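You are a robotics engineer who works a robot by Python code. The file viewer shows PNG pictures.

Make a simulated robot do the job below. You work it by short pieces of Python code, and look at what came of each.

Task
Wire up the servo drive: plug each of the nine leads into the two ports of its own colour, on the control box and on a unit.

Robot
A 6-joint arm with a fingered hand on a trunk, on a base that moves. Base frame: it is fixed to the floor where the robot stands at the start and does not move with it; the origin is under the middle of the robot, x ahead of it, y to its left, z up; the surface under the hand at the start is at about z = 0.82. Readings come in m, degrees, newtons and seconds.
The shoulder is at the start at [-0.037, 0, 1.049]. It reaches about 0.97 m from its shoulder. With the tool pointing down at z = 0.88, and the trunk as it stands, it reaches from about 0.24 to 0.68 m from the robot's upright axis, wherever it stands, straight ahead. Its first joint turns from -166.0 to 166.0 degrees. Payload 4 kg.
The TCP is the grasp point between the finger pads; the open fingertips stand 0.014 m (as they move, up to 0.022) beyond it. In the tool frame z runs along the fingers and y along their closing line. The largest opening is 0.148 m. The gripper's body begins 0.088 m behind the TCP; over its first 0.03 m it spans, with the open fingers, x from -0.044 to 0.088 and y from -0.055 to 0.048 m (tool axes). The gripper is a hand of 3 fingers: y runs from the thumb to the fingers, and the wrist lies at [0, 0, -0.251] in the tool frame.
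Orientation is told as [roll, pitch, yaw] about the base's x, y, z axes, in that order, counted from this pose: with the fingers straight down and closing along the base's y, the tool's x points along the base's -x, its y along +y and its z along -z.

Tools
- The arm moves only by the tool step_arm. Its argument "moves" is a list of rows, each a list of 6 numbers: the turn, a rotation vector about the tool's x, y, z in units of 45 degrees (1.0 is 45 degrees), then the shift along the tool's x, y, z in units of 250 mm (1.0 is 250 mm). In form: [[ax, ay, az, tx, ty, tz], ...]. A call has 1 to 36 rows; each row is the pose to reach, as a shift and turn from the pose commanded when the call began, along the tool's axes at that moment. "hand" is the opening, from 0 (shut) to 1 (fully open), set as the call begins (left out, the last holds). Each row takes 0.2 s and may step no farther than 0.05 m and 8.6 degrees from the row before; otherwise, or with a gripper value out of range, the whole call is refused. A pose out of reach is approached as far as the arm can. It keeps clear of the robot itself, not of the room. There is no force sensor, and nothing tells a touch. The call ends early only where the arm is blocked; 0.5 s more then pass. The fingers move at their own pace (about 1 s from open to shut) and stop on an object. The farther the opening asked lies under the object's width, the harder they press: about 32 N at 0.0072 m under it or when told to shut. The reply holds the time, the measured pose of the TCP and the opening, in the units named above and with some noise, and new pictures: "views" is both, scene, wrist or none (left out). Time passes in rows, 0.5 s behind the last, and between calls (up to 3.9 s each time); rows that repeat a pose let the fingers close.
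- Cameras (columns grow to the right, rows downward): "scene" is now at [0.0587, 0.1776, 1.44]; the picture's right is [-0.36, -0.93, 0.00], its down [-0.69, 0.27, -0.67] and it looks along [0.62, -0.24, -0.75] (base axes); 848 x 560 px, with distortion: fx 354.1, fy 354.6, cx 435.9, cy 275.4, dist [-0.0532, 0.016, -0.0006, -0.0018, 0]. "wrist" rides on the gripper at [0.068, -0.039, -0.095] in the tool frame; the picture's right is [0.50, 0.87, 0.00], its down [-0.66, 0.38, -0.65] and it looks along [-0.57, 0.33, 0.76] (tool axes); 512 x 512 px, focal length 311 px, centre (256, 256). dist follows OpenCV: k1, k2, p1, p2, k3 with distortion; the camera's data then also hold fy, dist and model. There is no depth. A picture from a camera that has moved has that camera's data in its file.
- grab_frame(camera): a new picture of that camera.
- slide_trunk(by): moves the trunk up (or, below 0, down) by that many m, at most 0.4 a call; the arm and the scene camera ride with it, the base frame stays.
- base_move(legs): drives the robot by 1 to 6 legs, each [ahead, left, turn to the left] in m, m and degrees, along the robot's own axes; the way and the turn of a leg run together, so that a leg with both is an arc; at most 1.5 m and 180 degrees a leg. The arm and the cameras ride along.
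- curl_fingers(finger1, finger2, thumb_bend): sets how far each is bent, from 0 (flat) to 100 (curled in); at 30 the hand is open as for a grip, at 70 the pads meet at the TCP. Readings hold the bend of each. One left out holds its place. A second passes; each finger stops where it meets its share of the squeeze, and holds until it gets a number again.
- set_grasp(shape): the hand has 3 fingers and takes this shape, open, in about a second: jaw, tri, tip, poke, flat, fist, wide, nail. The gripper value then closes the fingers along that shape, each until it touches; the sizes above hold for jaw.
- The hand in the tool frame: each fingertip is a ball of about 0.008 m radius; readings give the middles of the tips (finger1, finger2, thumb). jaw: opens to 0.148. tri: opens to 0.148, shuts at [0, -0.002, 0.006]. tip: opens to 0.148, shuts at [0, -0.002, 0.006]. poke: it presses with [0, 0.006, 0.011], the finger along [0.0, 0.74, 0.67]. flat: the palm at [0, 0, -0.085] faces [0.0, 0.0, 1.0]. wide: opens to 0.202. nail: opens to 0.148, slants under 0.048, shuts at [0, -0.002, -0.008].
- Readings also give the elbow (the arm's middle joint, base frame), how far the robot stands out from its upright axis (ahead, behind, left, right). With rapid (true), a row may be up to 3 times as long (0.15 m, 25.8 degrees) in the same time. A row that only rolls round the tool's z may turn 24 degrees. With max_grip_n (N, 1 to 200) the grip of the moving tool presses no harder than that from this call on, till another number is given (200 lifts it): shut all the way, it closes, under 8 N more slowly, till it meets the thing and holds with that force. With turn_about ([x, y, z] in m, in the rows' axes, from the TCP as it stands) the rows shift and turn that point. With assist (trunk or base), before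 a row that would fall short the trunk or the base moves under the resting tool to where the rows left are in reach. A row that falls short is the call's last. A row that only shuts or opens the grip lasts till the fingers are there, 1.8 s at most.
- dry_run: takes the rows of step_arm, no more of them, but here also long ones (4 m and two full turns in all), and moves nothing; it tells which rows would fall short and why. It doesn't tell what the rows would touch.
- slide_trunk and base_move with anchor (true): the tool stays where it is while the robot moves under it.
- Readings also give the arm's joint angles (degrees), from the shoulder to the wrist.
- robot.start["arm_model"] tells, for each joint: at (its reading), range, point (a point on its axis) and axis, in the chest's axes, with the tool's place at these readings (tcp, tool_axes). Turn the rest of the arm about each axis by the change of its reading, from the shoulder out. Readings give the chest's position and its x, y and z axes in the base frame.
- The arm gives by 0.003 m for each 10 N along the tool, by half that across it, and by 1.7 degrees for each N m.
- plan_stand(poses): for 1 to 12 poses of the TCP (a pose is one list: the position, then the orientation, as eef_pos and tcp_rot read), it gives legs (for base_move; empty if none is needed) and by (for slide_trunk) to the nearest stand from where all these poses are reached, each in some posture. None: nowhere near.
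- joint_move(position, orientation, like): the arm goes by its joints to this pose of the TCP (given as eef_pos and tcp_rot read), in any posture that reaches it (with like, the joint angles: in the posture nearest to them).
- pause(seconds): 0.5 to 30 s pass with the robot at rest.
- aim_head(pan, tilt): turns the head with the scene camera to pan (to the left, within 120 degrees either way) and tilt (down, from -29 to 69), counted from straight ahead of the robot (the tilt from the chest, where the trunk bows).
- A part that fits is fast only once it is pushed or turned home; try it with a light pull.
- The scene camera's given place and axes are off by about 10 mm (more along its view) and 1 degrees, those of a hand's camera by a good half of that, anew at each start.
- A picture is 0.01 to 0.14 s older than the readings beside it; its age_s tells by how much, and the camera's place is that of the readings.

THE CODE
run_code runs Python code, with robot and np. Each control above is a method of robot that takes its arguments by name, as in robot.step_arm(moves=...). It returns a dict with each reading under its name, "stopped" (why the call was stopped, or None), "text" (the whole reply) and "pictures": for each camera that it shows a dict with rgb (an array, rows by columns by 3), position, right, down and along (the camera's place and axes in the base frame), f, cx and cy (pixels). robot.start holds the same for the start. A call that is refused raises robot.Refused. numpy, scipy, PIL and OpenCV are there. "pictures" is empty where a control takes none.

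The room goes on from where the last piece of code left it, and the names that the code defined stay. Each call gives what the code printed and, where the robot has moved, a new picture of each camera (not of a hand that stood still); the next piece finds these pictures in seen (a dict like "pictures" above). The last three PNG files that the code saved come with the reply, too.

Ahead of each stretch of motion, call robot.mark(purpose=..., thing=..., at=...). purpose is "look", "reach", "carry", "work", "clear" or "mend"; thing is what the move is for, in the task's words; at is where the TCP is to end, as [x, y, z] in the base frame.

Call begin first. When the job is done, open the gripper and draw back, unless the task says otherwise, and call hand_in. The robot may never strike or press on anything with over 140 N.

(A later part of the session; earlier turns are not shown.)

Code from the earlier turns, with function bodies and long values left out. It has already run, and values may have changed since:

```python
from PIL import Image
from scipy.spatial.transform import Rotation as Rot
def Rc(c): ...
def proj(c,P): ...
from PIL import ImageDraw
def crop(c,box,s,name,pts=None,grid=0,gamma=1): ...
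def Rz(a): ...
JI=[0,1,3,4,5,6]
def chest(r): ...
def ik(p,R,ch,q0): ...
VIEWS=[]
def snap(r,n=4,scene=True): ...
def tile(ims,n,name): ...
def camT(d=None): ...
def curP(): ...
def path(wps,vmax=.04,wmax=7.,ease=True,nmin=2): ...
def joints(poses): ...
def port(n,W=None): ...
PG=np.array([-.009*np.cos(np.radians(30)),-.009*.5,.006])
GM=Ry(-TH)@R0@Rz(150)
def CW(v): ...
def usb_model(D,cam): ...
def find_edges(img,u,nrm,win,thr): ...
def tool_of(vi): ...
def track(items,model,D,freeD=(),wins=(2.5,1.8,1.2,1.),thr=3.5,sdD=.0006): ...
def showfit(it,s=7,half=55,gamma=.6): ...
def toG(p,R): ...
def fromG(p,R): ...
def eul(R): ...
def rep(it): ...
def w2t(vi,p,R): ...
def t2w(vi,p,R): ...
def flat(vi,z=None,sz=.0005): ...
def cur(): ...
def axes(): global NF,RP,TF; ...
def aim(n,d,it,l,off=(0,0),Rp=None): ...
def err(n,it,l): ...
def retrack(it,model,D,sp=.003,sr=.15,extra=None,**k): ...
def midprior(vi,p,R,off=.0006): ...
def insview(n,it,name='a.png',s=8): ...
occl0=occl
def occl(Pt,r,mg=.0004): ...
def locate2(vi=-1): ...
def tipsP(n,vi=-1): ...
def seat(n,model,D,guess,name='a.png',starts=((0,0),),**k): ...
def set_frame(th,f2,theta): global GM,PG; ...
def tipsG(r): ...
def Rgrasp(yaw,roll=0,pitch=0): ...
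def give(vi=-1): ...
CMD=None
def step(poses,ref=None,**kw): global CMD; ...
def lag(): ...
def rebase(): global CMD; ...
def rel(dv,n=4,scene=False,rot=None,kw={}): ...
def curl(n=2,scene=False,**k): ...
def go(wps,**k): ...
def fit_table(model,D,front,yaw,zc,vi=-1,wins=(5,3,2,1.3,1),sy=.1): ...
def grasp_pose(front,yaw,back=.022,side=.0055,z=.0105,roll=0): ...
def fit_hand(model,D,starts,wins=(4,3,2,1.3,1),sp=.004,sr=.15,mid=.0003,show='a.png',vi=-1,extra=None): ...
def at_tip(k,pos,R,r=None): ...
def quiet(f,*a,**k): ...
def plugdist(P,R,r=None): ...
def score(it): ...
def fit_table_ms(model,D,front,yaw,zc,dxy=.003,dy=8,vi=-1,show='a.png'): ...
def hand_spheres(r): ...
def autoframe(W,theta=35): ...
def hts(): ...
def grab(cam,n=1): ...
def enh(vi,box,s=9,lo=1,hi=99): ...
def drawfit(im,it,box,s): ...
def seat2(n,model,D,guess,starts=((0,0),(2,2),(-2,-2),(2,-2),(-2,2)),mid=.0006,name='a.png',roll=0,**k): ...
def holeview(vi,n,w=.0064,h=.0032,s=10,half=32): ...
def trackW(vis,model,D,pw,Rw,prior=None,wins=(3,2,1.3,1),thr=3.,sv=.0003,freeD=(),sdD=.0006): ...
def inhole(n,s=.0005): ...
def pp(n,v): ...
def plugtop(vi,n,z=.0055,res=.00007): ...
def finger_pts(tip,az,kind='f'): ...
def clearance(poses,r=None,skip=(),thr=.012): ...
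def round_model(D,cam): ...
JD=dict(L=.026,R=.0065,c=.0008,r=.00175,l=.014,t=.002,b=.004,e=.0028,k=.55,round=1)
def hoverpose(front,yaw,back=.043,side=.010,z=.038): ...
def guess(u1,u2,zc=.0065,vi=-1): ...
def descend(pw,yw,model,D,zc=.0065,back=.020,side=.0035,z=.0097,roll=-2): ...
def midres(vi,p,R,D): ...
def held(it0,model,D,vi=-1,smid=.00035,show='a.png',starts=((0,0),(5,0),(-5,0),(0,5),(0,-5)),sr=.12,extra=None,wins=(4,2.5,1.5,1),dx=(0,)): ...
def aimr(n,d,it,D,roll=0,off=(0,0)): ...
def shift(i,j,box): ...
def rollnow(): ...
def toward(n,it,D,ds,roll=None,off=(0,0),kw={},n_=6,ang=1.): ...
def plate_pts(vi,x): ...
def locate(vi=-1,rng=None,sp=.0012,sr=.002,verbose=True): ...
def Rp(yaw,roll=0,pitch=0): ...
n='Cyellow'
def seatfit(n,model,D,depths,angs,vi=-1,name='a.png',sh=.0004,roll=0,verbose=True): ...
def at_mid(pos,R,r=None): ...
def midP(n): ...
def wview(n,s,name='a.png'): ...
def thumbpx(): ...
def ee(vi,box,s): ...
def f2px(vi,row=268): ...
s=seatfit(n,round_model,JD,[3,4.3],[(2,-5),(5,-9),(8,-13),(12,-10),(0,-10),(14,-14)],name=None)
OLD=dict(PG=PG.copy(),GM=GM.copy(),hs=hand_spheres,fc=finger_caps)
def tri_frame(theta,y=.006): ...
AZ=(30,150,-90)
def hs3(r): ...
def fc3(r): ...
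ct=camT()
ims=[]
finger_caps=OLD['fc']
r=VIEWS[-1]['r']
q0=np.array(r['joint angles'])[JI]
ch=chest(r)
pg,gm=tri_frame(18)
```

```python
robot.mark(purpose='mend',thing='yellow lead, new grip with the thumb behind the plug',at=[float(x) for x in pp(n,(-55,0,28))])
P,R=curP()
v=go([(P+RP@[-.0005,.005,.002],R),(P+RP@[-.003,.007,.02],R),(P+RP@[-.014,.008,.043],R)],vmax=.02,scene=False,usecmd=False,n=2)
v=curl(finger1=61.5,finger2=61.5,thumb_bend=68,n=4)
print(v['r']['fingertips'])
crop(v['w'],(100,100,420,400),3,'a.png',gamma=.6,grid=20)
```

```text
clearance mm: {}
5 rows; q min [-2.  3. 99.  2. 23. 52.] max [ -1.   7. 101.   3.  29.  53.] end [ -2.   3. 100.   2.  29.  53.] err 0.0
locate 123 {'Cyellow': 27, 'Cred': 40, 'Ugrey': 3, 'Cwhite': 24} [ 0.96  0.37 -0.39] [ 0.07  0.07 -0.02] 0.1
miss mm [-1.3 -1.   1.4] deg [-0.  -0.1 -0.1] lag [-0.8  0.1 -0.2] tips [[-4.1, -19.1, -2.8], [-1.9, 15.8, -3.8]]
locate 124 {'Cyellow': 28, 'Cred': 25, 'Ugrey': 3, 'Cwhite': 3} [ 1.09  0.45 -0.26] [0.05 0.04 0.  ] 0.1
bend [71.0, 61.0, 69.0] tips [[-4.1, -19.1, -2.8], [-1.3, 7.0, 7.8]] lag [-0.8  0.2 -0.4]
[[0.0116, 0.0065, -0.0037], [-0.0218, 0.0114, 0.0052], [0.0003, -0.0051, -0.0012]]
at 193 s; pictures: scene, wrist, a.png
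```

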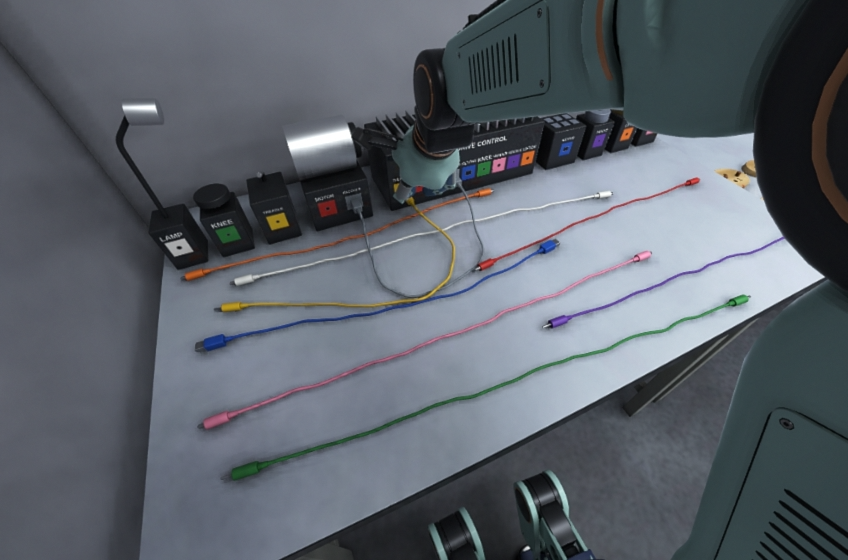

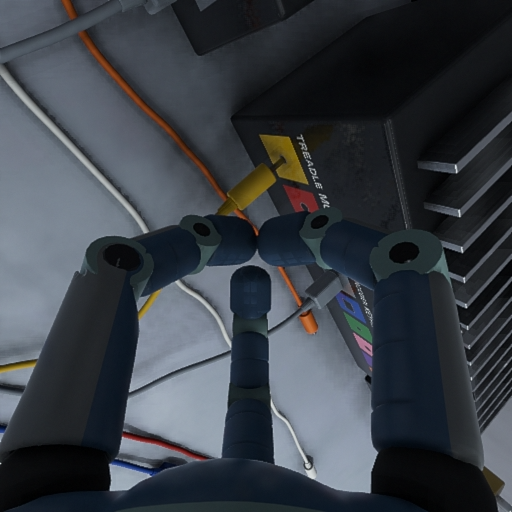

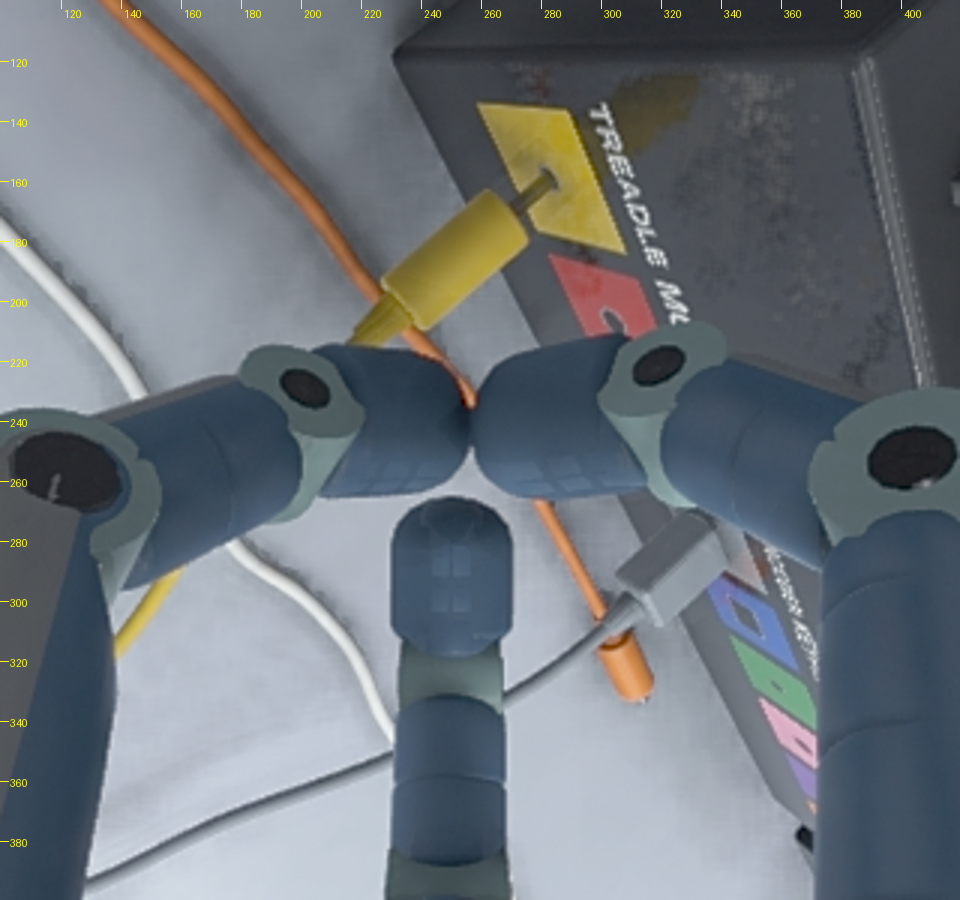

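```python
def set_tri(theta,y=.006):
    global PG,GM
    PG,GM=tri_frame(theta,y)
set_tri(18);finger_caps=fc3;hand_spheres=hs3;PAIR=[1,0]
def tipsP(n,vi=-1):
    vi%=len(VIEWS);tp,tR=tool_of(vi);return ((tp+np.array(VIEWS[vi]['r']['fingertips'])@tR.T-port(n))@RP*1000).round(1)
def hts():
    tp,tR=cur();return ((tp+np.array(VIEWS[-1]['r']['fingertips'])@tR.T)[:,2]*1000-821).round(1)
def rep(it):
    p,R=toG(it['p'],it['R']);T=tipsG(VIEWS[it['vi']]['r'])/1000
    print(it['vi'],'G',(p*1000).round(1),eul(R),'n',it['ok'].sum(),'sc',round(score(it)),'med',np.median(abs(it['e'])).round(2),'f1,f2,th in plug',((T-p)@R*1000).round(1).tolist())
def midres(vi,p,R,D):
    T=(np.array(VIEWS[vi]['r']['fingertips'])[PAIR]-p)@R;return T[:,1].mean()
def curl(n=2,scene=False,**k):
    r=robot.curl_fingers(**k);v=snap(r,n,scene);locate();print('bend',r['bend'],'tips',tipsG(r).tolist(),'lag',lag() if CMD else None);return v
def rel(dv,n=4,scene=False,rot=None,kw={}):
    P,R=curP();poses=[]
    for i,d in enumerate(dv):
        Ri=R if rot is None else Rot.from_rotvec(RP@np.radians(rot)*min(1,(i+1)/2)).as_matrix()@R
        poses.append((P+RP@np.array(d)/1000,Ri))
    r=step(poses,**kw);v=snap(r,n,scene);locate()
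    print('moved',(RP.T@(curP()[0]-P)*1000).round(2),'asked',np.round(dv[-1],2),'lag',lag(),'tips',tipsG(r).tolist());return v
def go0(wps,n=4,scene=True,run=True,kw={},usecmd=None,**pk):
    poses=path(wps,**pk);Q,e=joints(poses)
    print(len(poses),'rows; q min',Q.min(0).round(0),'max',Q.max(0).round(0),'err',round(e,4))
    if not run: return poses
    assert e<.001,'out of reach'
    if usecmd is None: usecmd=np.linalg.norm(wps[-1][0]-curP()[0])>.03
    r=step(poses,ref=CMD if(usecmd and CMD is not None) else None,**kw)
    v=snap(r,n,scene);locate()
    P,R=curP();print('miss mm',(RP.T@(P-wps[-1][0])*1000).round(1),'deg',Rot.from_matrix(R@wps[-1][1].T).as_rotvec(degrees=True).round(1),'lag',lag(),'bend',r.get('bend'),'tips',tipsG(r).tolist())
    return v
rr=dict(fingertips=[[.0212,.0122,.006],[-.0212,.0122,.006],[0,-.007,-.003]]);ct=camT()
for z in (.025,.035):
  print('z',z)
  for s_ in (-.02,-.01,0,.01,.02):
    row=[]
    for b in (0,.01,.02,.03,.04,.05,.06):
        p=PG+GM.T@[b,-s_,-z];R=GM.T;Pm,_=round_model(JD,R.T@(ct['position']-p));row.append(int((~occl0(p+Pm@R.T,rr)).sum()))
    print(s_,row)
print(curP()[0],eul(RP.T@curP()[1]@GM.T))
```

```text
z 0.025
-0.02 [81, 81, 64, 44, 34, 26, 15]
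-0.01 [81, 68, 47, 38, 20, 7, 0]
0 [81, 73, 49, 39, 28, 10, 0]
0.01 [61, 64, 62, 51, 50, 44, 38]
0.02 [26, 32, 48, 52, 66, 77, 81]
z 0.035
-0.02 [81, 81, 81, 81, 60, 45, 34]
-0.01 [81, 81, 71, 49, 38, 25, 13]
0 [81, 81, 66, 45, 33, 14, 3]
0.01 [81, 81, 75, 52, 41, 35, 22]
0.02 [52, 54, 60, 61, 64, 64, 54]
[0.77   0.0927 0.9044] [ 28.6  -2.7 -52.3]
at 193 s; pictures: none, as the robot has not moved
```

```python
v=go([(pp(n,(-40,-9,36)),Rp(-20,14,0)),(pp(n,(-29,-8,26)),Rp(5))],wmax=8,scene=True,usecmd=False,n=6)
print(v['r']['fingertips'])
s=seatfit(n,round_model,JD,[3,4.3],[(5,-9),(8,-13),(12,-10),(14,-14)],name=None)
tile([insview(n,s,None,s=6),crop(VIEWS[-1]['w'],(140,130,400,380),3.2,None,gamma=.5,grid=20)],2,'a.png')
```

```text
clearance mm: {'unit': (8.9, 'f2dip', 10)}
11 rows; q min [-1.  3. 78.  3. 30. -9.] max [ 2. 15. 99. 11. 56. 51.] err 0.0
locate 125 {'Cred': 28, 'Cgrey': 32, 'Cyellow': 14, 'Ugrey': 33, 'Cwhite': 23} [-0.58 -0.67  0.37] [ 0.03  0.04 -0.  ] 0.08
miss mm [ 0.2  0.  -1. ] deg [ 0.1 -0.3  0.1] lag [-0.6  0.2 -1.5] bend [61.0, 61.0, 67.0] tips [[5.5, 21.0, 1.7], [4.9, -21.8, 2.4], [-17.6, 0.6, -5.3]]
[[0.021, 0.0117, 0.0061], [-0.0218, 0.0114, 0.0052], [0.0006, -0.0124, 0.0056]]
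score 36 med 0.20 depth 3.0 ang [-0.3 -8.2  6.9] rear [-35.9  -4.3  -5.2] hole [0. 0.]
score 36 med 0.21 depth 3.1 ang [-0.3 -8.5  7. ] rear [-35.8  -4.4  -5.3] hole [0. 0.]
score 36 med 0.23 depth 3.3 ang [ 0.1 -8.9  7.2] rear [-35.5  -4.5  -5.6] hole [0.  0.1]
tips [[-25.2, 13.4, 26.7], [-22.0, -29.3, 27.4], [-46.4, -8.9, 19.6]]
at 195 s; pictures: scene, wrist, a.png
```

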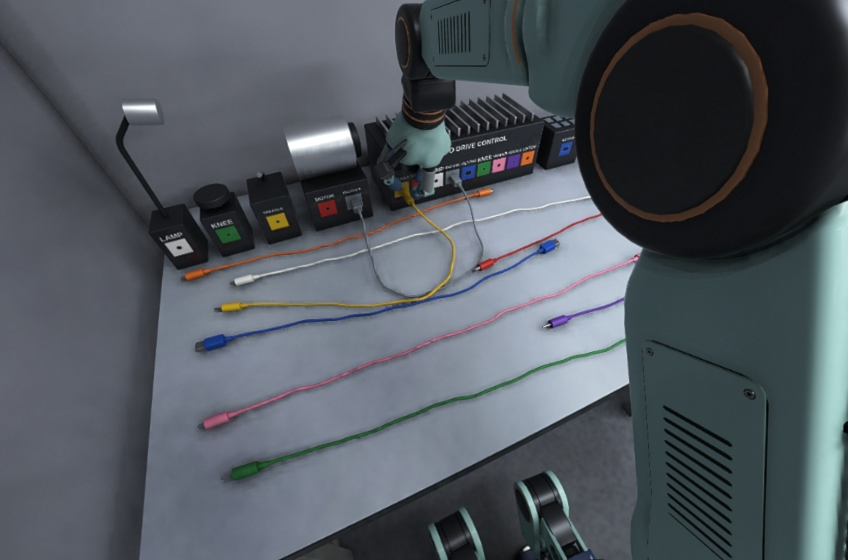

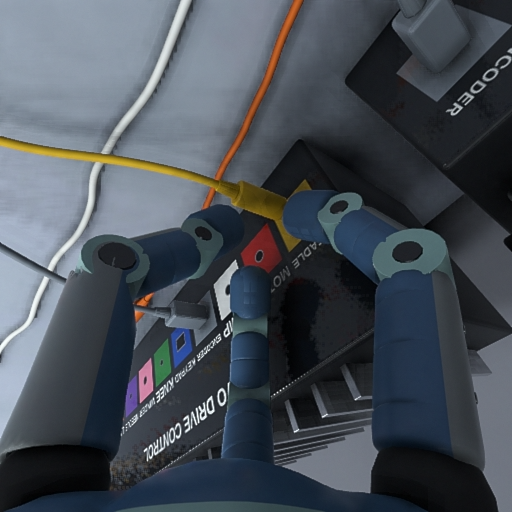

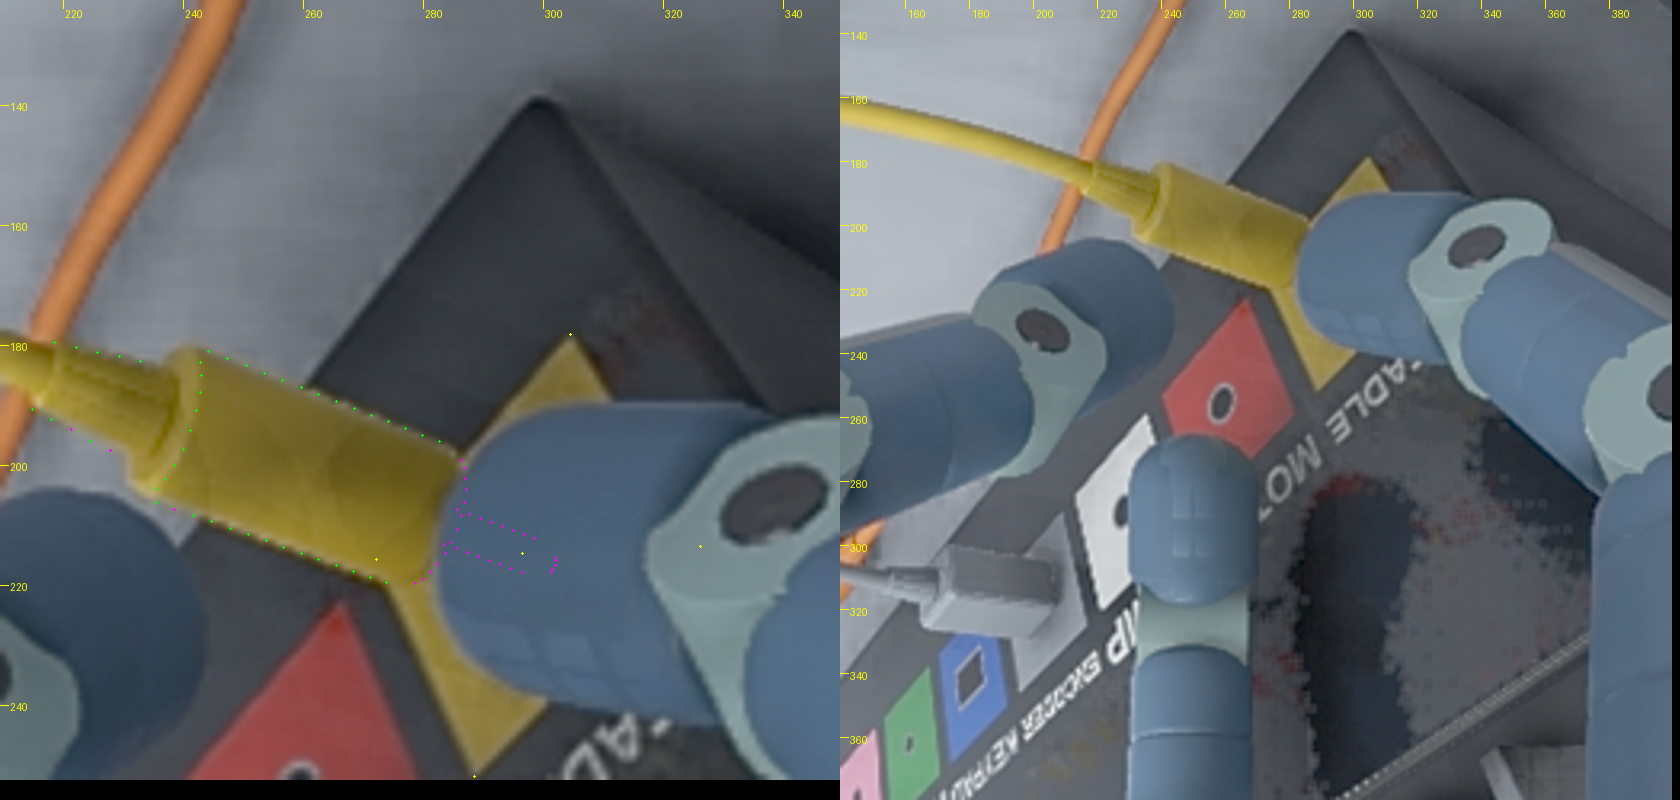

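```python
v=curl(thumb_bend=65,n=3)
print(v['r']['fingertips'])
tile([crop(VIEWS[i]['w'],(80,170,280,330),3.2,None,gamma=.5,grid=20) for i in (20,30,124,125,len(VIEWS)-1,82)],3,'a.png')
```

```text
locate 126 {'Cred': 28, 'Cgrey': 32, 'Cyellow': 14, 'Ugrey': 32, 'Cwhite': 22} [-0.58 -0.78  0.35] [ 0.02  0.04 -0.01] 0.07
bend [61.0, 61.0, 65.0] tips [[5.5, 21.0, 1.7], [4.9, -21.8, 2.4], [-21.6, -0.5, -7.6]] lag [-0.6 -0.1 -1.4]
[[0.021, 0.0117, 0.0061], [-0.0218, 0.0114, 0.0052], [-0.0005, -0.0169, 0.0065]]
at 196 s; pictures: scene, wrist, a.png
```

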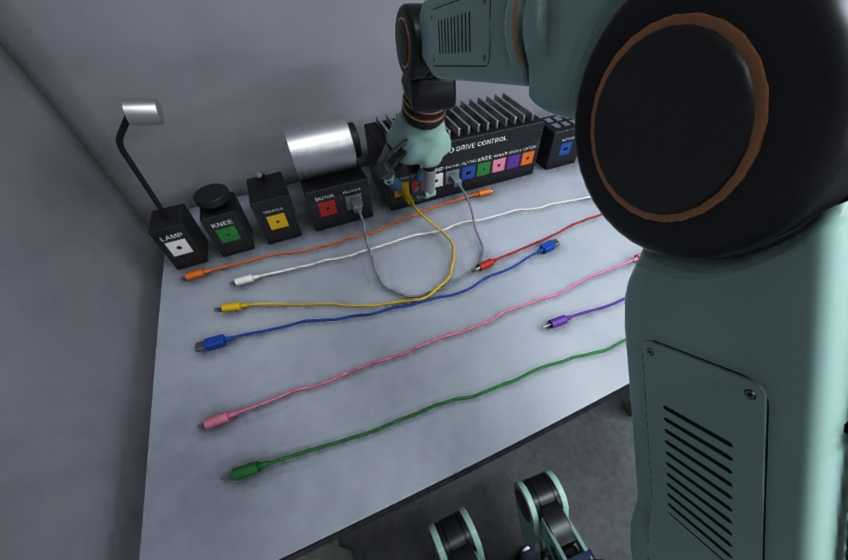

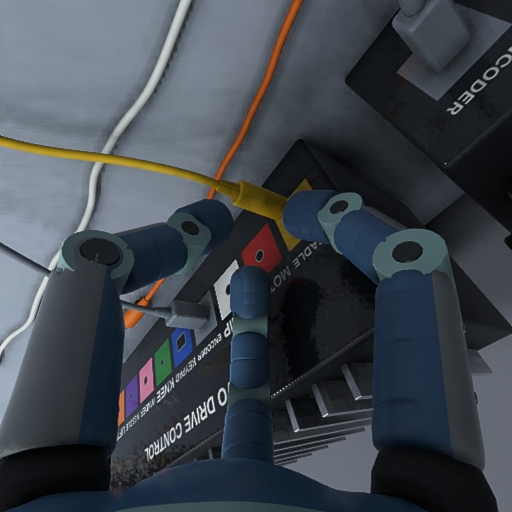

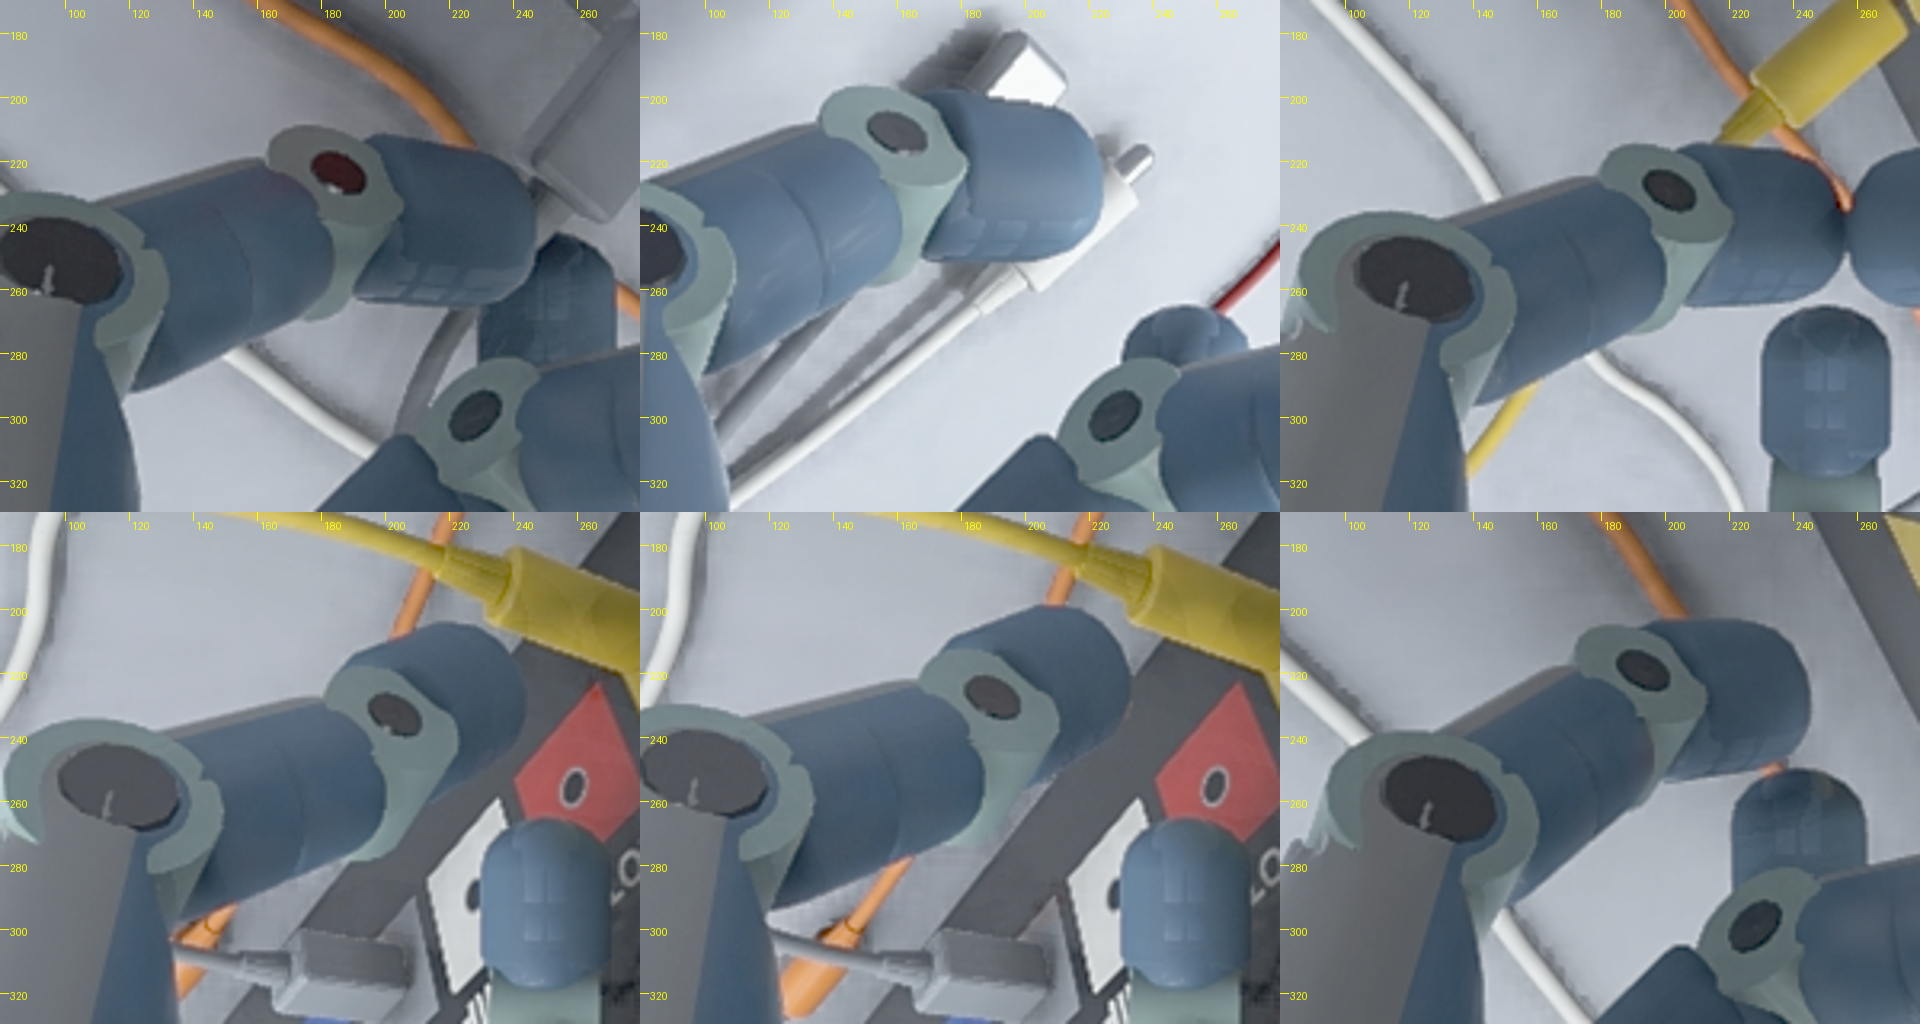

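```python
for i in (0,3,5,6,7,8,42,43,44,54,55,56,57): 
    r=VIEWS[i]['r'];print(i,r['clock'],r.get('shape'),r.get('bend'),(np.array(r['fingertips'])*1000).round(1).tolist())
ims=[]
for i in (7,8,43,44,55,56,57,125):
    im=crop(VIEWS[i]['w'],(0,150,512,512),.9,None,gamma=.5);ImageDraw.Draw(im).text((5,5),str(i),fill=(255,0,0));ims.append(im)
tile(ims,4,'a.png')
print({k:(v if k!='pictures' else '') for k,v in robot.start.items() if k not in('arm_model',)})
```

```text
0 0.0 jaw [30.0, 30.0, 30.0] [[71.1, 41.5, 5.8], [-71.5, 41.2, 6.5], [-0.2, -81.5, 5.9]]
3 7.4 jaw [58.0, 58.0, 58.0] [[26.6, 15.1, 5.7], [-26.1, 15.2, 6.6], [0.4, -29.7, 6.2]]
5 11.3 fingers [100.0, 63.0, 63.0] [[-18.1, -9.7, -45.8], [-17.4, 10.1, 5.5], [0.2, -13.5, -2.0]]
6 12.6 fingers [100.0, 63.0, 55.0] [[-18.1, -9.7, -45.8], [-17.4, 10.1, 5.5], [0.1, -27.1, -3.3]]
7 13.6 jaw [71.0, 71.0, 46.0] [[8.0, 4.5, 1.6], [-5.9, 3.4, 0.9], [0.4, -59.7, 8.7]]
8 16.0 fingers [94.0, 60.0, 36.0] [[-19.3, -11.0, -33.9], [-22.7, 13.3, 5.9], [0.3, -18.1, 5.8]]
42 70.0 fingers [100.0, 62.0, 66.0] [[-17.7, -9.4, -45.9], [-6.5, 4.0, 5.0], [0.3, -12.0, -4.0]]
43 76.9 fingers [93.0, 61.0, 64.0] [[-18.2, -11.0, -32.4], [-21.4, 12.6, 6.6], [0.3, -19.2, 4.4]]
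44 78.2 fingers [100.0, 61.0, 37.0] [[-17.7, -9.9, -44.4], [-21.4, 12.6, 6.6], [0.3, -19.2, 4.4]]
54 92.3 fingers [100.0, 63.0, 36.0] [[-17.7, -9.9, -44.4], [-20.0, 12.0, 3.2], [0.3, -23.5, 4.4]]
55 97.5 jaw [71.0, 71.0, 68.0] [[5.9, 2.2, 4.8], [-4.9, 2.0, 3.7], [-0.1, -7.8, 3.6]]
56 99.2 fingers [90.0, 61.0, 69.0] [[-17.5, -10.5, -24.2], [-21.0, 12.5, 5.9], [-0.5, -9.8, 6.0]]
57 101.0 fingers [100.0, 61.0, 70.0] [[-17.4, -10.2, -45.4], [-21.0, 12.5, 5.9], [0.0, -11.4, 6.4]]
{'stopped': None, 'text': 'clock: 0.0\neef_pos: [0.3954, 0.0934, 1.1663]\ntcp_rot: [0.0, 0.0, 0.1]\nfinger_gap: 0.1479\nshape: jaw\nbend: [30.0, 30.0, 30.0]\nfingertips: [[0.0711, 0.0415, 0.0058], [-0.0715, 0.0412, 0.0065], [-0.0002, -0.0815, 0.0059]]\njoint angles: [-14.4, -1.1, 0.0, 86.5, -2.6, 84.6, -75.6]\nelbow: [0.0562, 0.0067, 1.4114]\ntrunk travel left (down, up): [-0.2, 0.117]\nrobot x, y, heading: [0.0034, -0.0029, -0.1]\nstands out: [0.479, 0.309, 0.356, 0.26]\nchest position: [-0.0657, 0.0006, 1.0533]\nchest axes: [[0.9839, 0.0, -0.1789], [0.0, 1.0, 0.0], [0.1789, 0.0, 0.9839]]\nhead pan, tilt: [-21.4, 48.2]', 'clock': 0.0, 'eef_pos': [0.3954, 0.0934, 1.1663], 'tcp_rot': [0.0, 0.0, 0.1], 'finger_gap': 0.1479, 'shape': 'jaw', 'bend': [30.0, 30.0, 30.0], 'fingertips': [[0.0711, 0.0415, 0.0058], [-0.0715, 0.0412, 0.0065], [-0.0002, -0.0815, 0.0059]], 'joint angles': [-14.4, -1.1, 0.0, 86.5, -2.6, 84.6, -75.6], 'elbow': [0.0562, 0.0067, 1.4114], 'trunk travel left (down, up)': [-0.2, 0.117], 'robot x, y, heading': [0.0034, -0.0029, -0.1], 'stands out': [0.479, 0.309, 0.356, 0.26], 'chest position': [-0.0657, 0.0006, 1.0533], 'chest axes': [[0.9839, 0.0, -0.1789], [0.0, 1.0, 0.0], [0.1789, 0.0, 0.9839]], 'head pan, tilt': [-21.4, 48.2], 'pictures': ''}
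at 196 s; pictures: a.png
```

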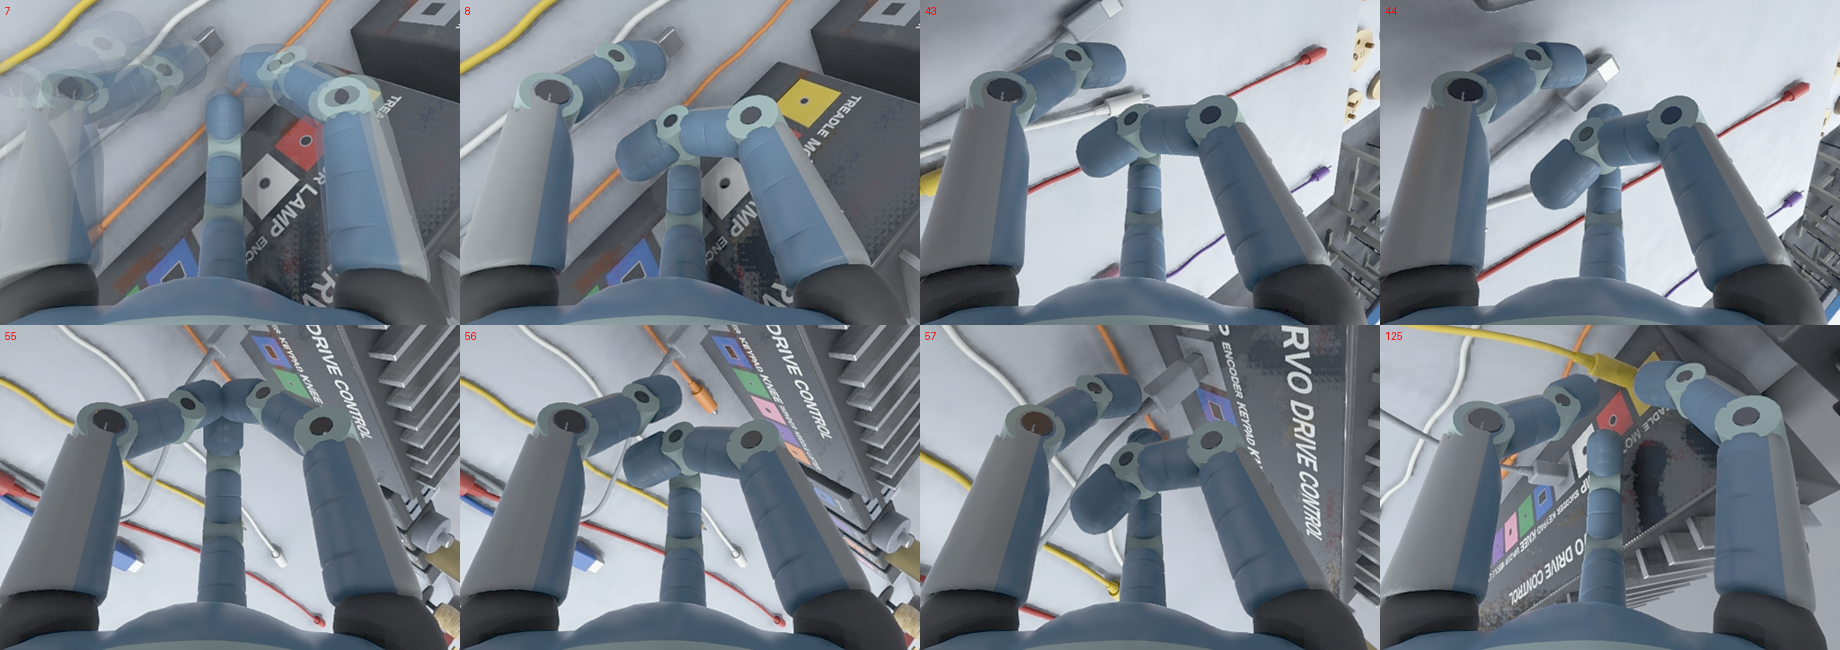

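```python
v=curl(finger1=100,thumb_bend=67.5,n=1);print(v['r']['fingertips'])
r=robot.pause(seconds=.5);v=snap(r,2,False);print(r['bend'],r['fingertips'])
```

```text
locate 127 {'Cyellow': 27, 'Cred': 25, 'Ugrey': 32, 'Cwhite': 9} [-0.6  -0.76  0.48] [ 0.01  0.03 -0.02] 0.08
bend [93.0, 61.0, 68.0] tips [[-26.8, -18.7, 31.1], [4.9, -21.8, 2.4], [-17.6, 0.2, -6.0]] lag [-0.6 -0.1 -1.4]
[[-0.0187, -0.0099, -0.0319], [-0.0218, 0.0114, 0.0052], [0.0002, -0.0126, 0.0063]]
[99.0, 61.0, 68.0] [[-0.0182, -0.0102, -0.0447], [-0.0218, 0.0114, 0.0052], [0.0008, -0.0091, 0.0022]]
at 198 s; pictures: scene, wrist
```

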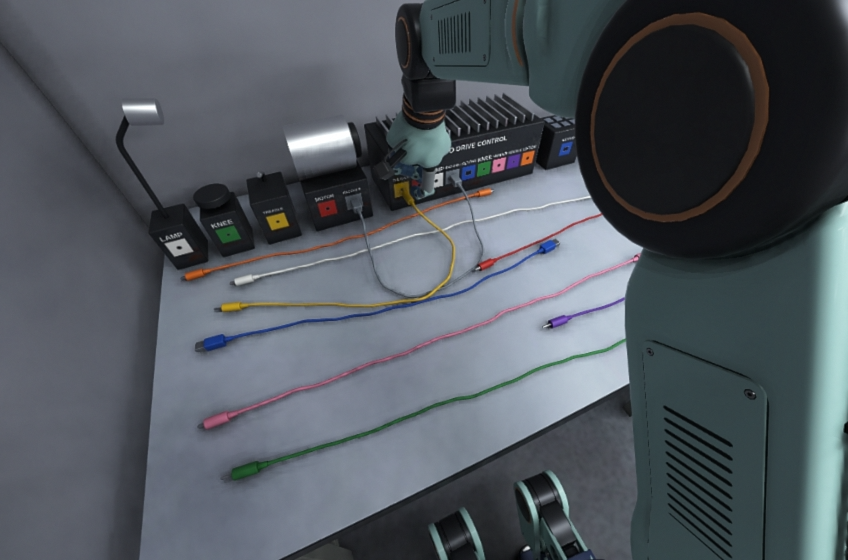

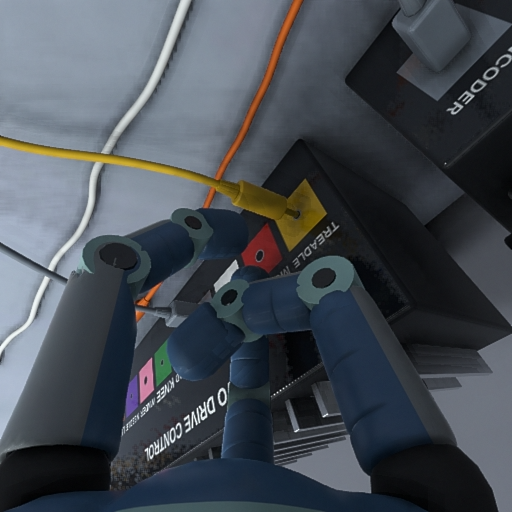

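```python
r=robot.pause(seconds=.6);v=snap(r,6,False);print(r['bend'],r['fingertips']);locate()
finger_caps=OLD['fc'];vi=len(VIEWS)-1;locate(123)
s=seatfit(n,round_model,JD,[3,4.3],[(5,-9),(8,-13),(12,-10)],name=None)
pw2,Rw2,its,D2=trackW([123,vi],round_model,JD,s['pw'],s['Rw'],sv=.00015,freeD=('L',))
print('two views: front',((pw2-port(n))@RP*1000).round(1),'tip',((pw2+Rw2[:,0]*JD['l']-port(n))@RP*1000).round(1),'rear',((pw2-Rw2[:,0]*JD['L']-port(n))@RP*1000).round(1),eul(RP.T@Rw2),[round(score(i)) for i in its],D2['L'])
tile([showfit(i,s=7,half=55) for i in its],2,'a.png');finger_caps=fc3
```

```text
[100.0, 61.0, 68.0] [[-0.0174, -0.01, -0.0464], [-0.0218, 0.0114, 0.0052], [0.0002, -0.0073, 0.0006]]
locate 129 {'Cred': 19, 'Cgrey': 9, 'Cyellow': 27, 'Ugrey': 32, 'Cwhite': 9} [-0.59 -0.79  0.44] [ 0.03  0.03 -0.01] 0.08
locate 123 {'Cyellow': 27, 'Cred': 40, 'Ugrey': 3, 'Cwhite': 23} [ 0.96  0.37 -0.38] [ 0.07  0.08 -0.02] 0.09
score 58 med 0.21 depth 2.5 ang [ 0.4 -6.8  5.9] rear [-36.6  -3.9  -4.5] hole [-0.2 -0.1]
score 58 med 0.22 depth 2.5 ang [-0.1 -6.7  5.8] rear [-36.7  -3.9  -4.4] hole [-0.2 -0.1]
score 58 med 0.21 depth 2.5 ang [-0.1 -6.7  5.8] rear [-36.7  -3.9  -4.4] hole [-0.2 -0.1]
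tips [[-58.8, -28.4, 69.8], [-22.1, -29.5, 27.5], [-43.1, -9.3, 26.0]]
two views: front [-10.5  -1.5  -1.7] tip [2.7 0.  0.1] rear [-36.3  -4.3  -5.3] [ 0.3 -7.8  6.4] [55, 59] 0.0259973073751447
at 198 s; pictures: scene, wrist, a.png
```

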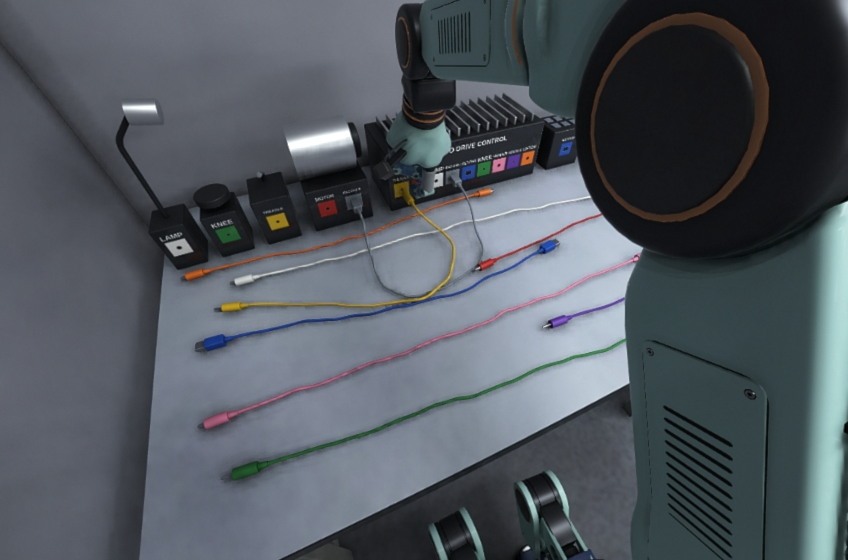

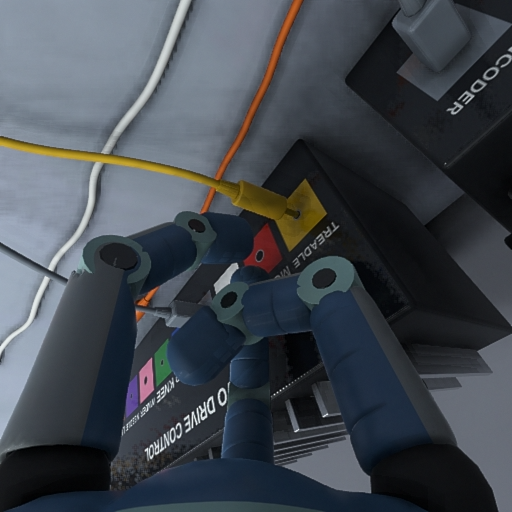

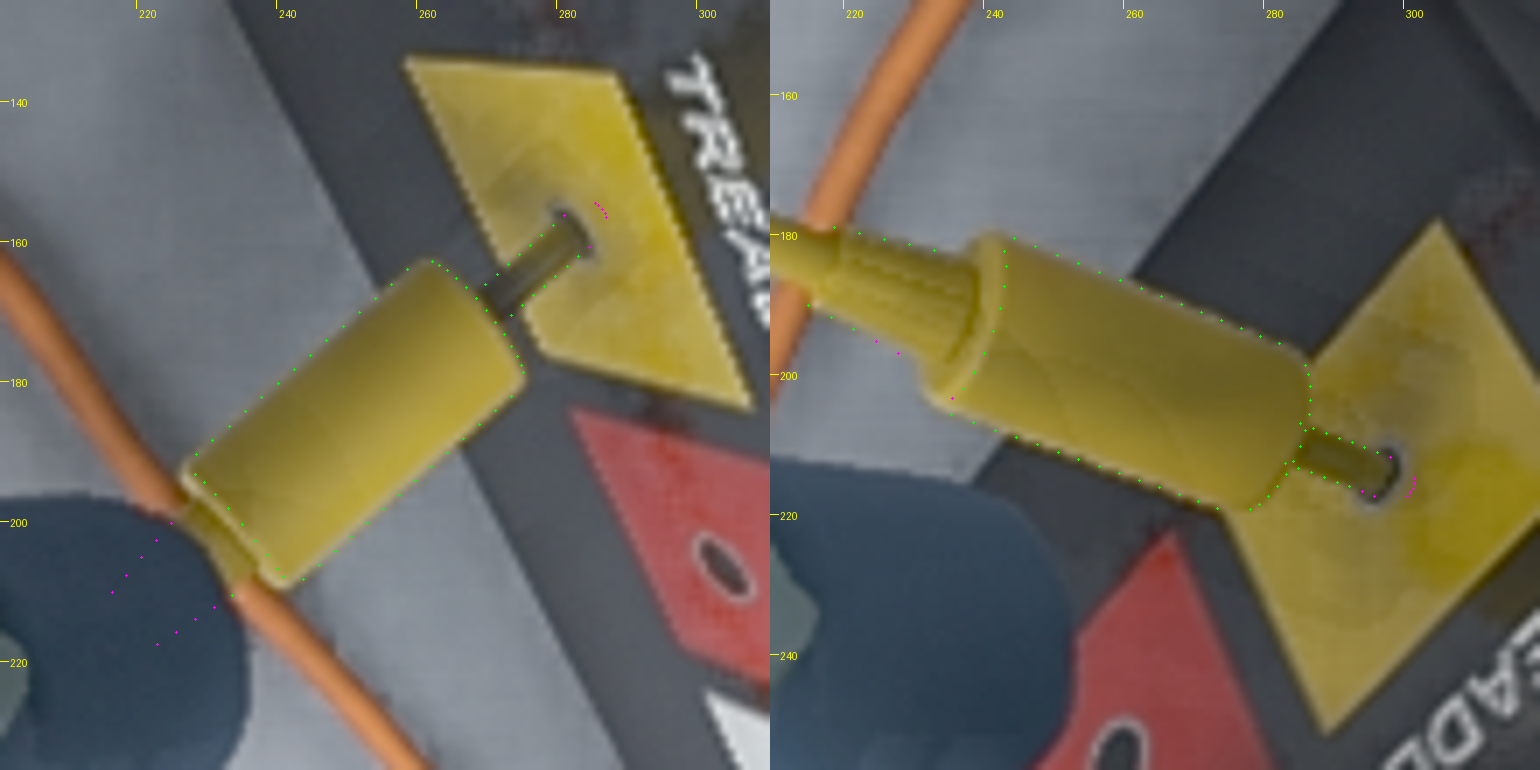

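```python
v=curl(finger1=100,thumb_bend=72,n=2);print(v['r']['fingertips'])
crop(v['w'],(80,150,340,350),3.5,'a.png',gamma=.5,grid=20)
```

```text
locate 130 {'Cyellow': 27, 'Cred': 17, 'Ugrey': 32, 'Cgrey': 2} [-0.58 -0.77  0.46] [ 0.03  0.02 -0.  ] 0.07
bend [100.0, 61.0, 75.0] tips [[-31.4, -17.4, 44.9], [4.9, -21.8, 2.4], [-8.0, 0.5, 5.7]] lag [-0.6 -0.1 -1.4]
[[-0.0174, -0.01, -0.0464], [-0.0218, 0.0114, 0.0052], [0.0005, 0.0002, -0.0019]]
at 199 s; pictures: scene, wrist, a.png
```

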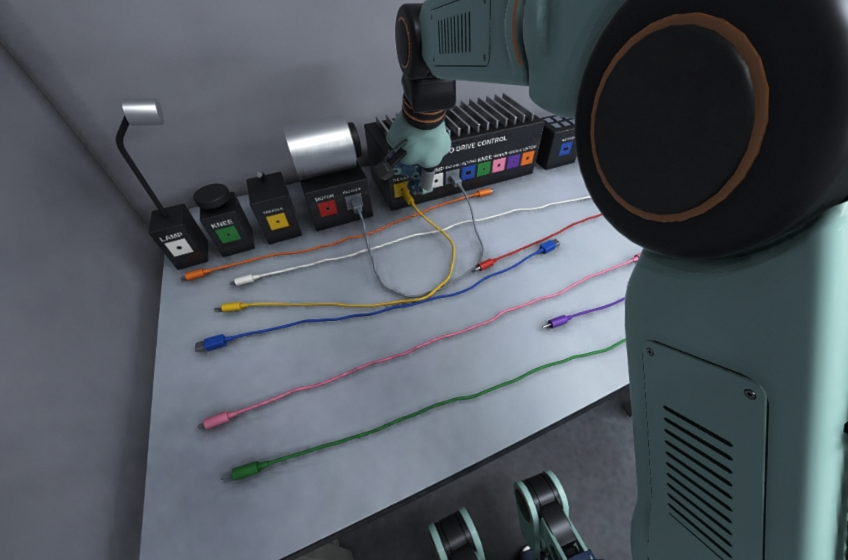

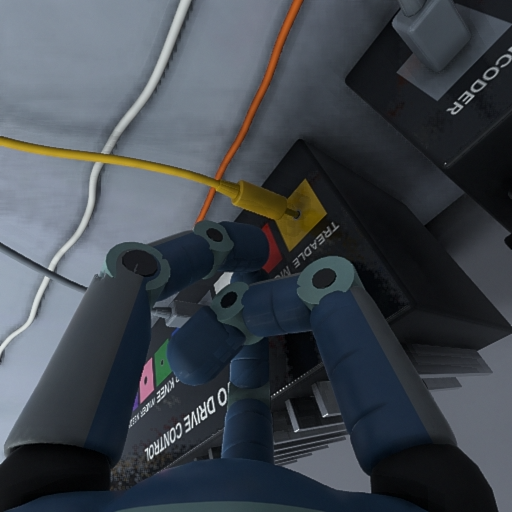

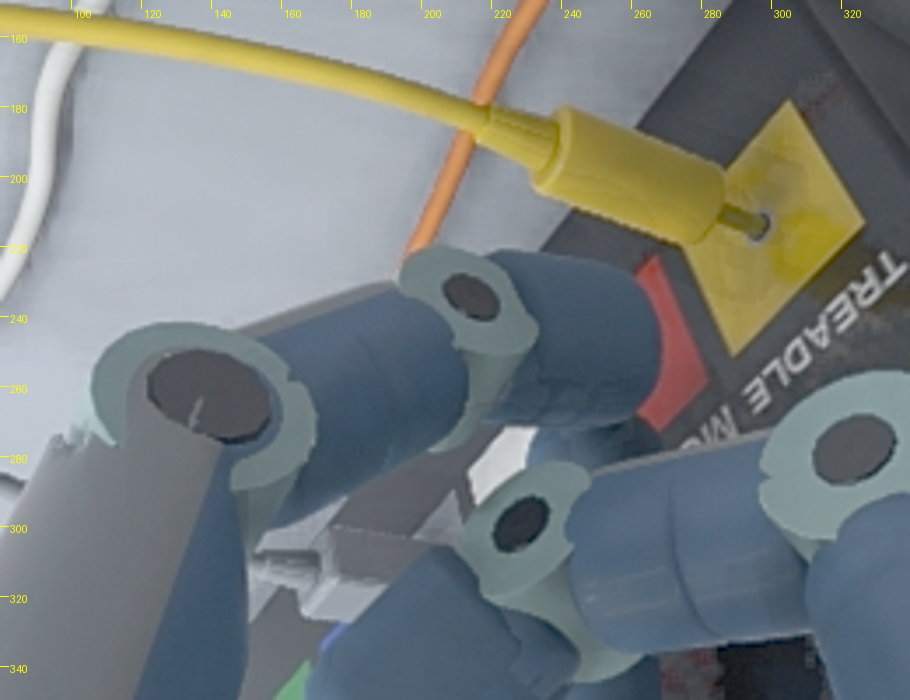

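```python
ct=camT();e=Rz(30)@[1,0,0];nn=Rz(-60)@[1,0,0]
def capxy(u,off,e=e,nn=nn):
    d=Rc(ct)@[(u[0]-256)/ct['f'],(u[1]-256)/ct['f'],1];t=(off-ct['position']@nn)/(d@nn);p=ct['position']+d*t;return np.round([p@e*1000,p[2]*1000],1)
for off in (.007,.009,.0105):
    print(off,'Rt24 pip',capxy((408,252),off),'dip',capxy((339,207),off),'| Rt6 pip',capxy((356,262),off),'dip',capxy((288,228),off),'| tucked pip',capxy((324,278),off),'dip',capxy((229,299),off))
ims=[]
for i in (125,55):
    im=crop(VIEWS[i]['w'],(240,150,512,400),3,None,gamma=.5,grid=20);d=ImageDraw.Draw(im)
    for p,rad in finger_pts(VIEWS[i]['r']['fingertips'][0],30):
        u=proj(ct,p);rp=rad/((p-ct['position'])@Rc(ct)[:,2])*ct['f']*3;X,Y=(u[0]-240)*3,(u[1]-150)*3;d.ellipse([X-rp,Y-rp,X+rp,Y+rp],outline=(255,0,0))
    ims.append(im)
tile(ims,2,'a.png')
```

```text
0.007 Rt24 pip [ 54.  -40.6] dip [41.5 -9. ] | Rt6 pip [ 40.7 -37.3] dip [21.7 -8.1] | tucked pip [ 30.8 -38.9] dip [ -2.7 -32.7]
0.009 Rt24 pip [ 53.7 -42.5] dip [ 41.7 -11.8] | Rt6 pip [ 40.9 -39.3] dip [ 22.4 -11. ] | tucked pip [ 31.3 -40.8] dip [ -1.2 -34.8]
0.0105 Rt24 pip [ 53.5 -43.9] dip [ 41.7 -14. ] | Rt6 pip [ 41.  -40.8] dip [ 23.  -13.1] | tucked pip [ 31.6 -42.3] dip [ -0.1 -36.4]
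at 199 s; pictures: a.png
```

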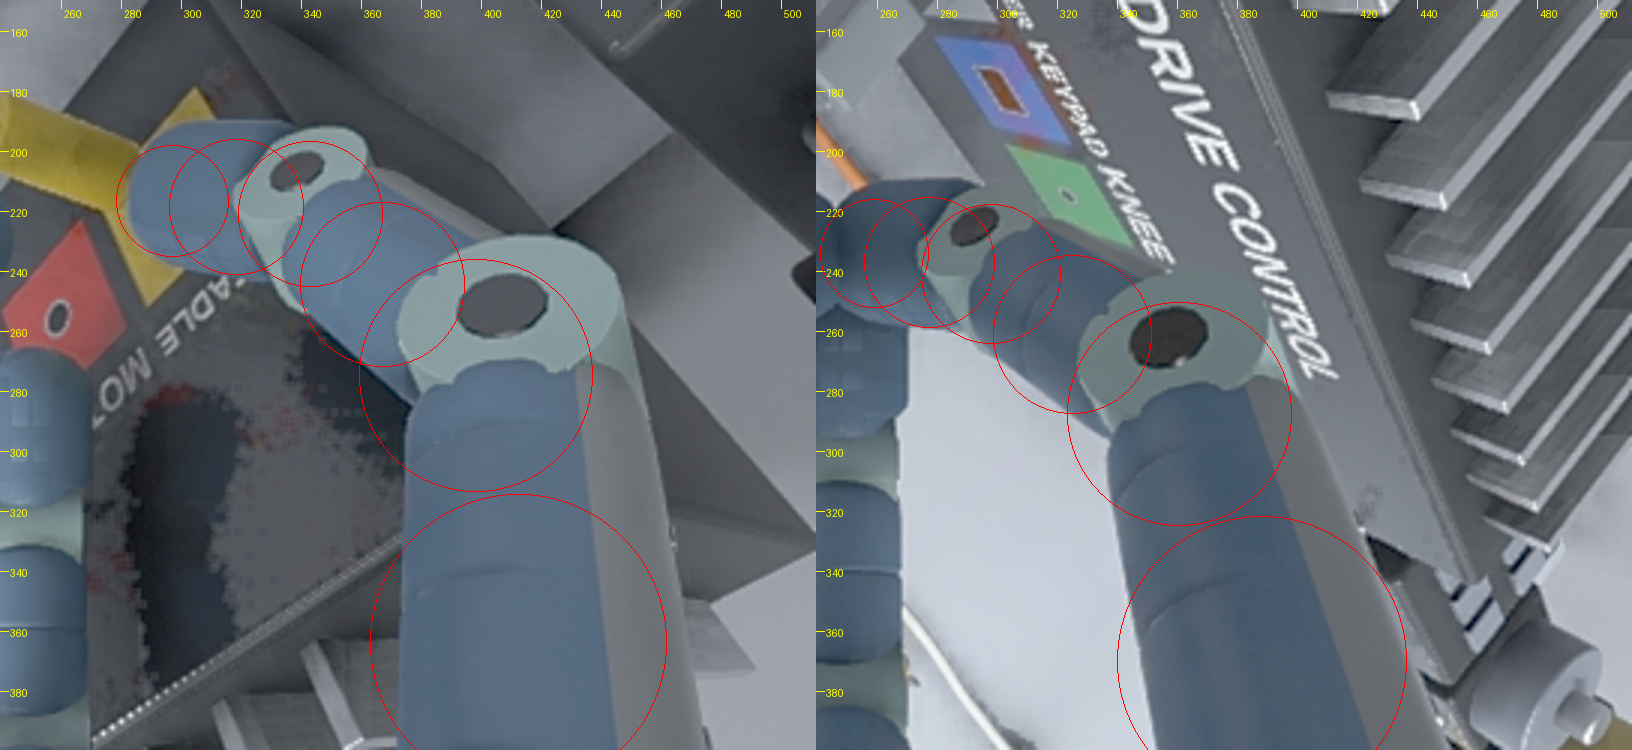

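```python
def finger_pts(tip,az,kind='f'):
    e=Rz(az)@[1,0,0];Z=np.array([0,0,1.]);tip=np.array(tip);Rt=tip@e
    dl=np.radians(44);dip=tip+.0243*(e*np.sin(dl)-Z*np.cos(dl));pip=e*(.0409+.72*(Rt-.0063))+Z*(-.041+.5*(tip[2]-.006))
    return [(tip,.008),((tip+dip)/2,.0092),(dip,.0102),((dip+pip)/2,.0098),(pip,.012),((pip+e*.039-Z*.092)/2,.012)]
v=curl(finger1=61.5,finger2=61.5,n=1);print(v['r']['fingertips'])
r=robot.pause(seconds=.6);v=snap(r,4,False);locate();print(r['bend'],r['fingertips'])
crop(v['w'],(80,150,440,350),3,'a.png',gamma=.5,grid=20)
```

```text
locate 131 {'Cred': 5, 'Cgrey': 31, 'Cyellow': 16, 'Ugrey': 32, 'Cwhite': 11} [-0.59 -0.83  0.48] [ 0.04  0.04 -0.01] 0.07
bend [78.0, 61.0, 73.0] tips [[-9.9, 1.2, 17.1], [4.9, -21.8, 2.4], [-9.5, 0.4, 2.2]] lag [-0.6 -0.1 -1.4]
[[0.0012, 0.0019, -0.0133], [-0.0218, 0.0114, 0.0052], [0.0004, -0.0024, 0.001]]
locate 132 {'Cred': 2, 'Cgrey': 32, 'Cyellow': 14, 'Ugrey': 32, 'Cwhite': 11} [-0.59 -0.86  0.49] [ 0.04  0.04 -0.01] 0.07
[71.0, 61.0, 72.0] [[0.011, 0.0067, -0.0039], [-0.0218, 0.0114, 0.0052], [0.0, -0.0023, 0.0026]]
at 201 s; pictures: scene, wrist, a.png
```

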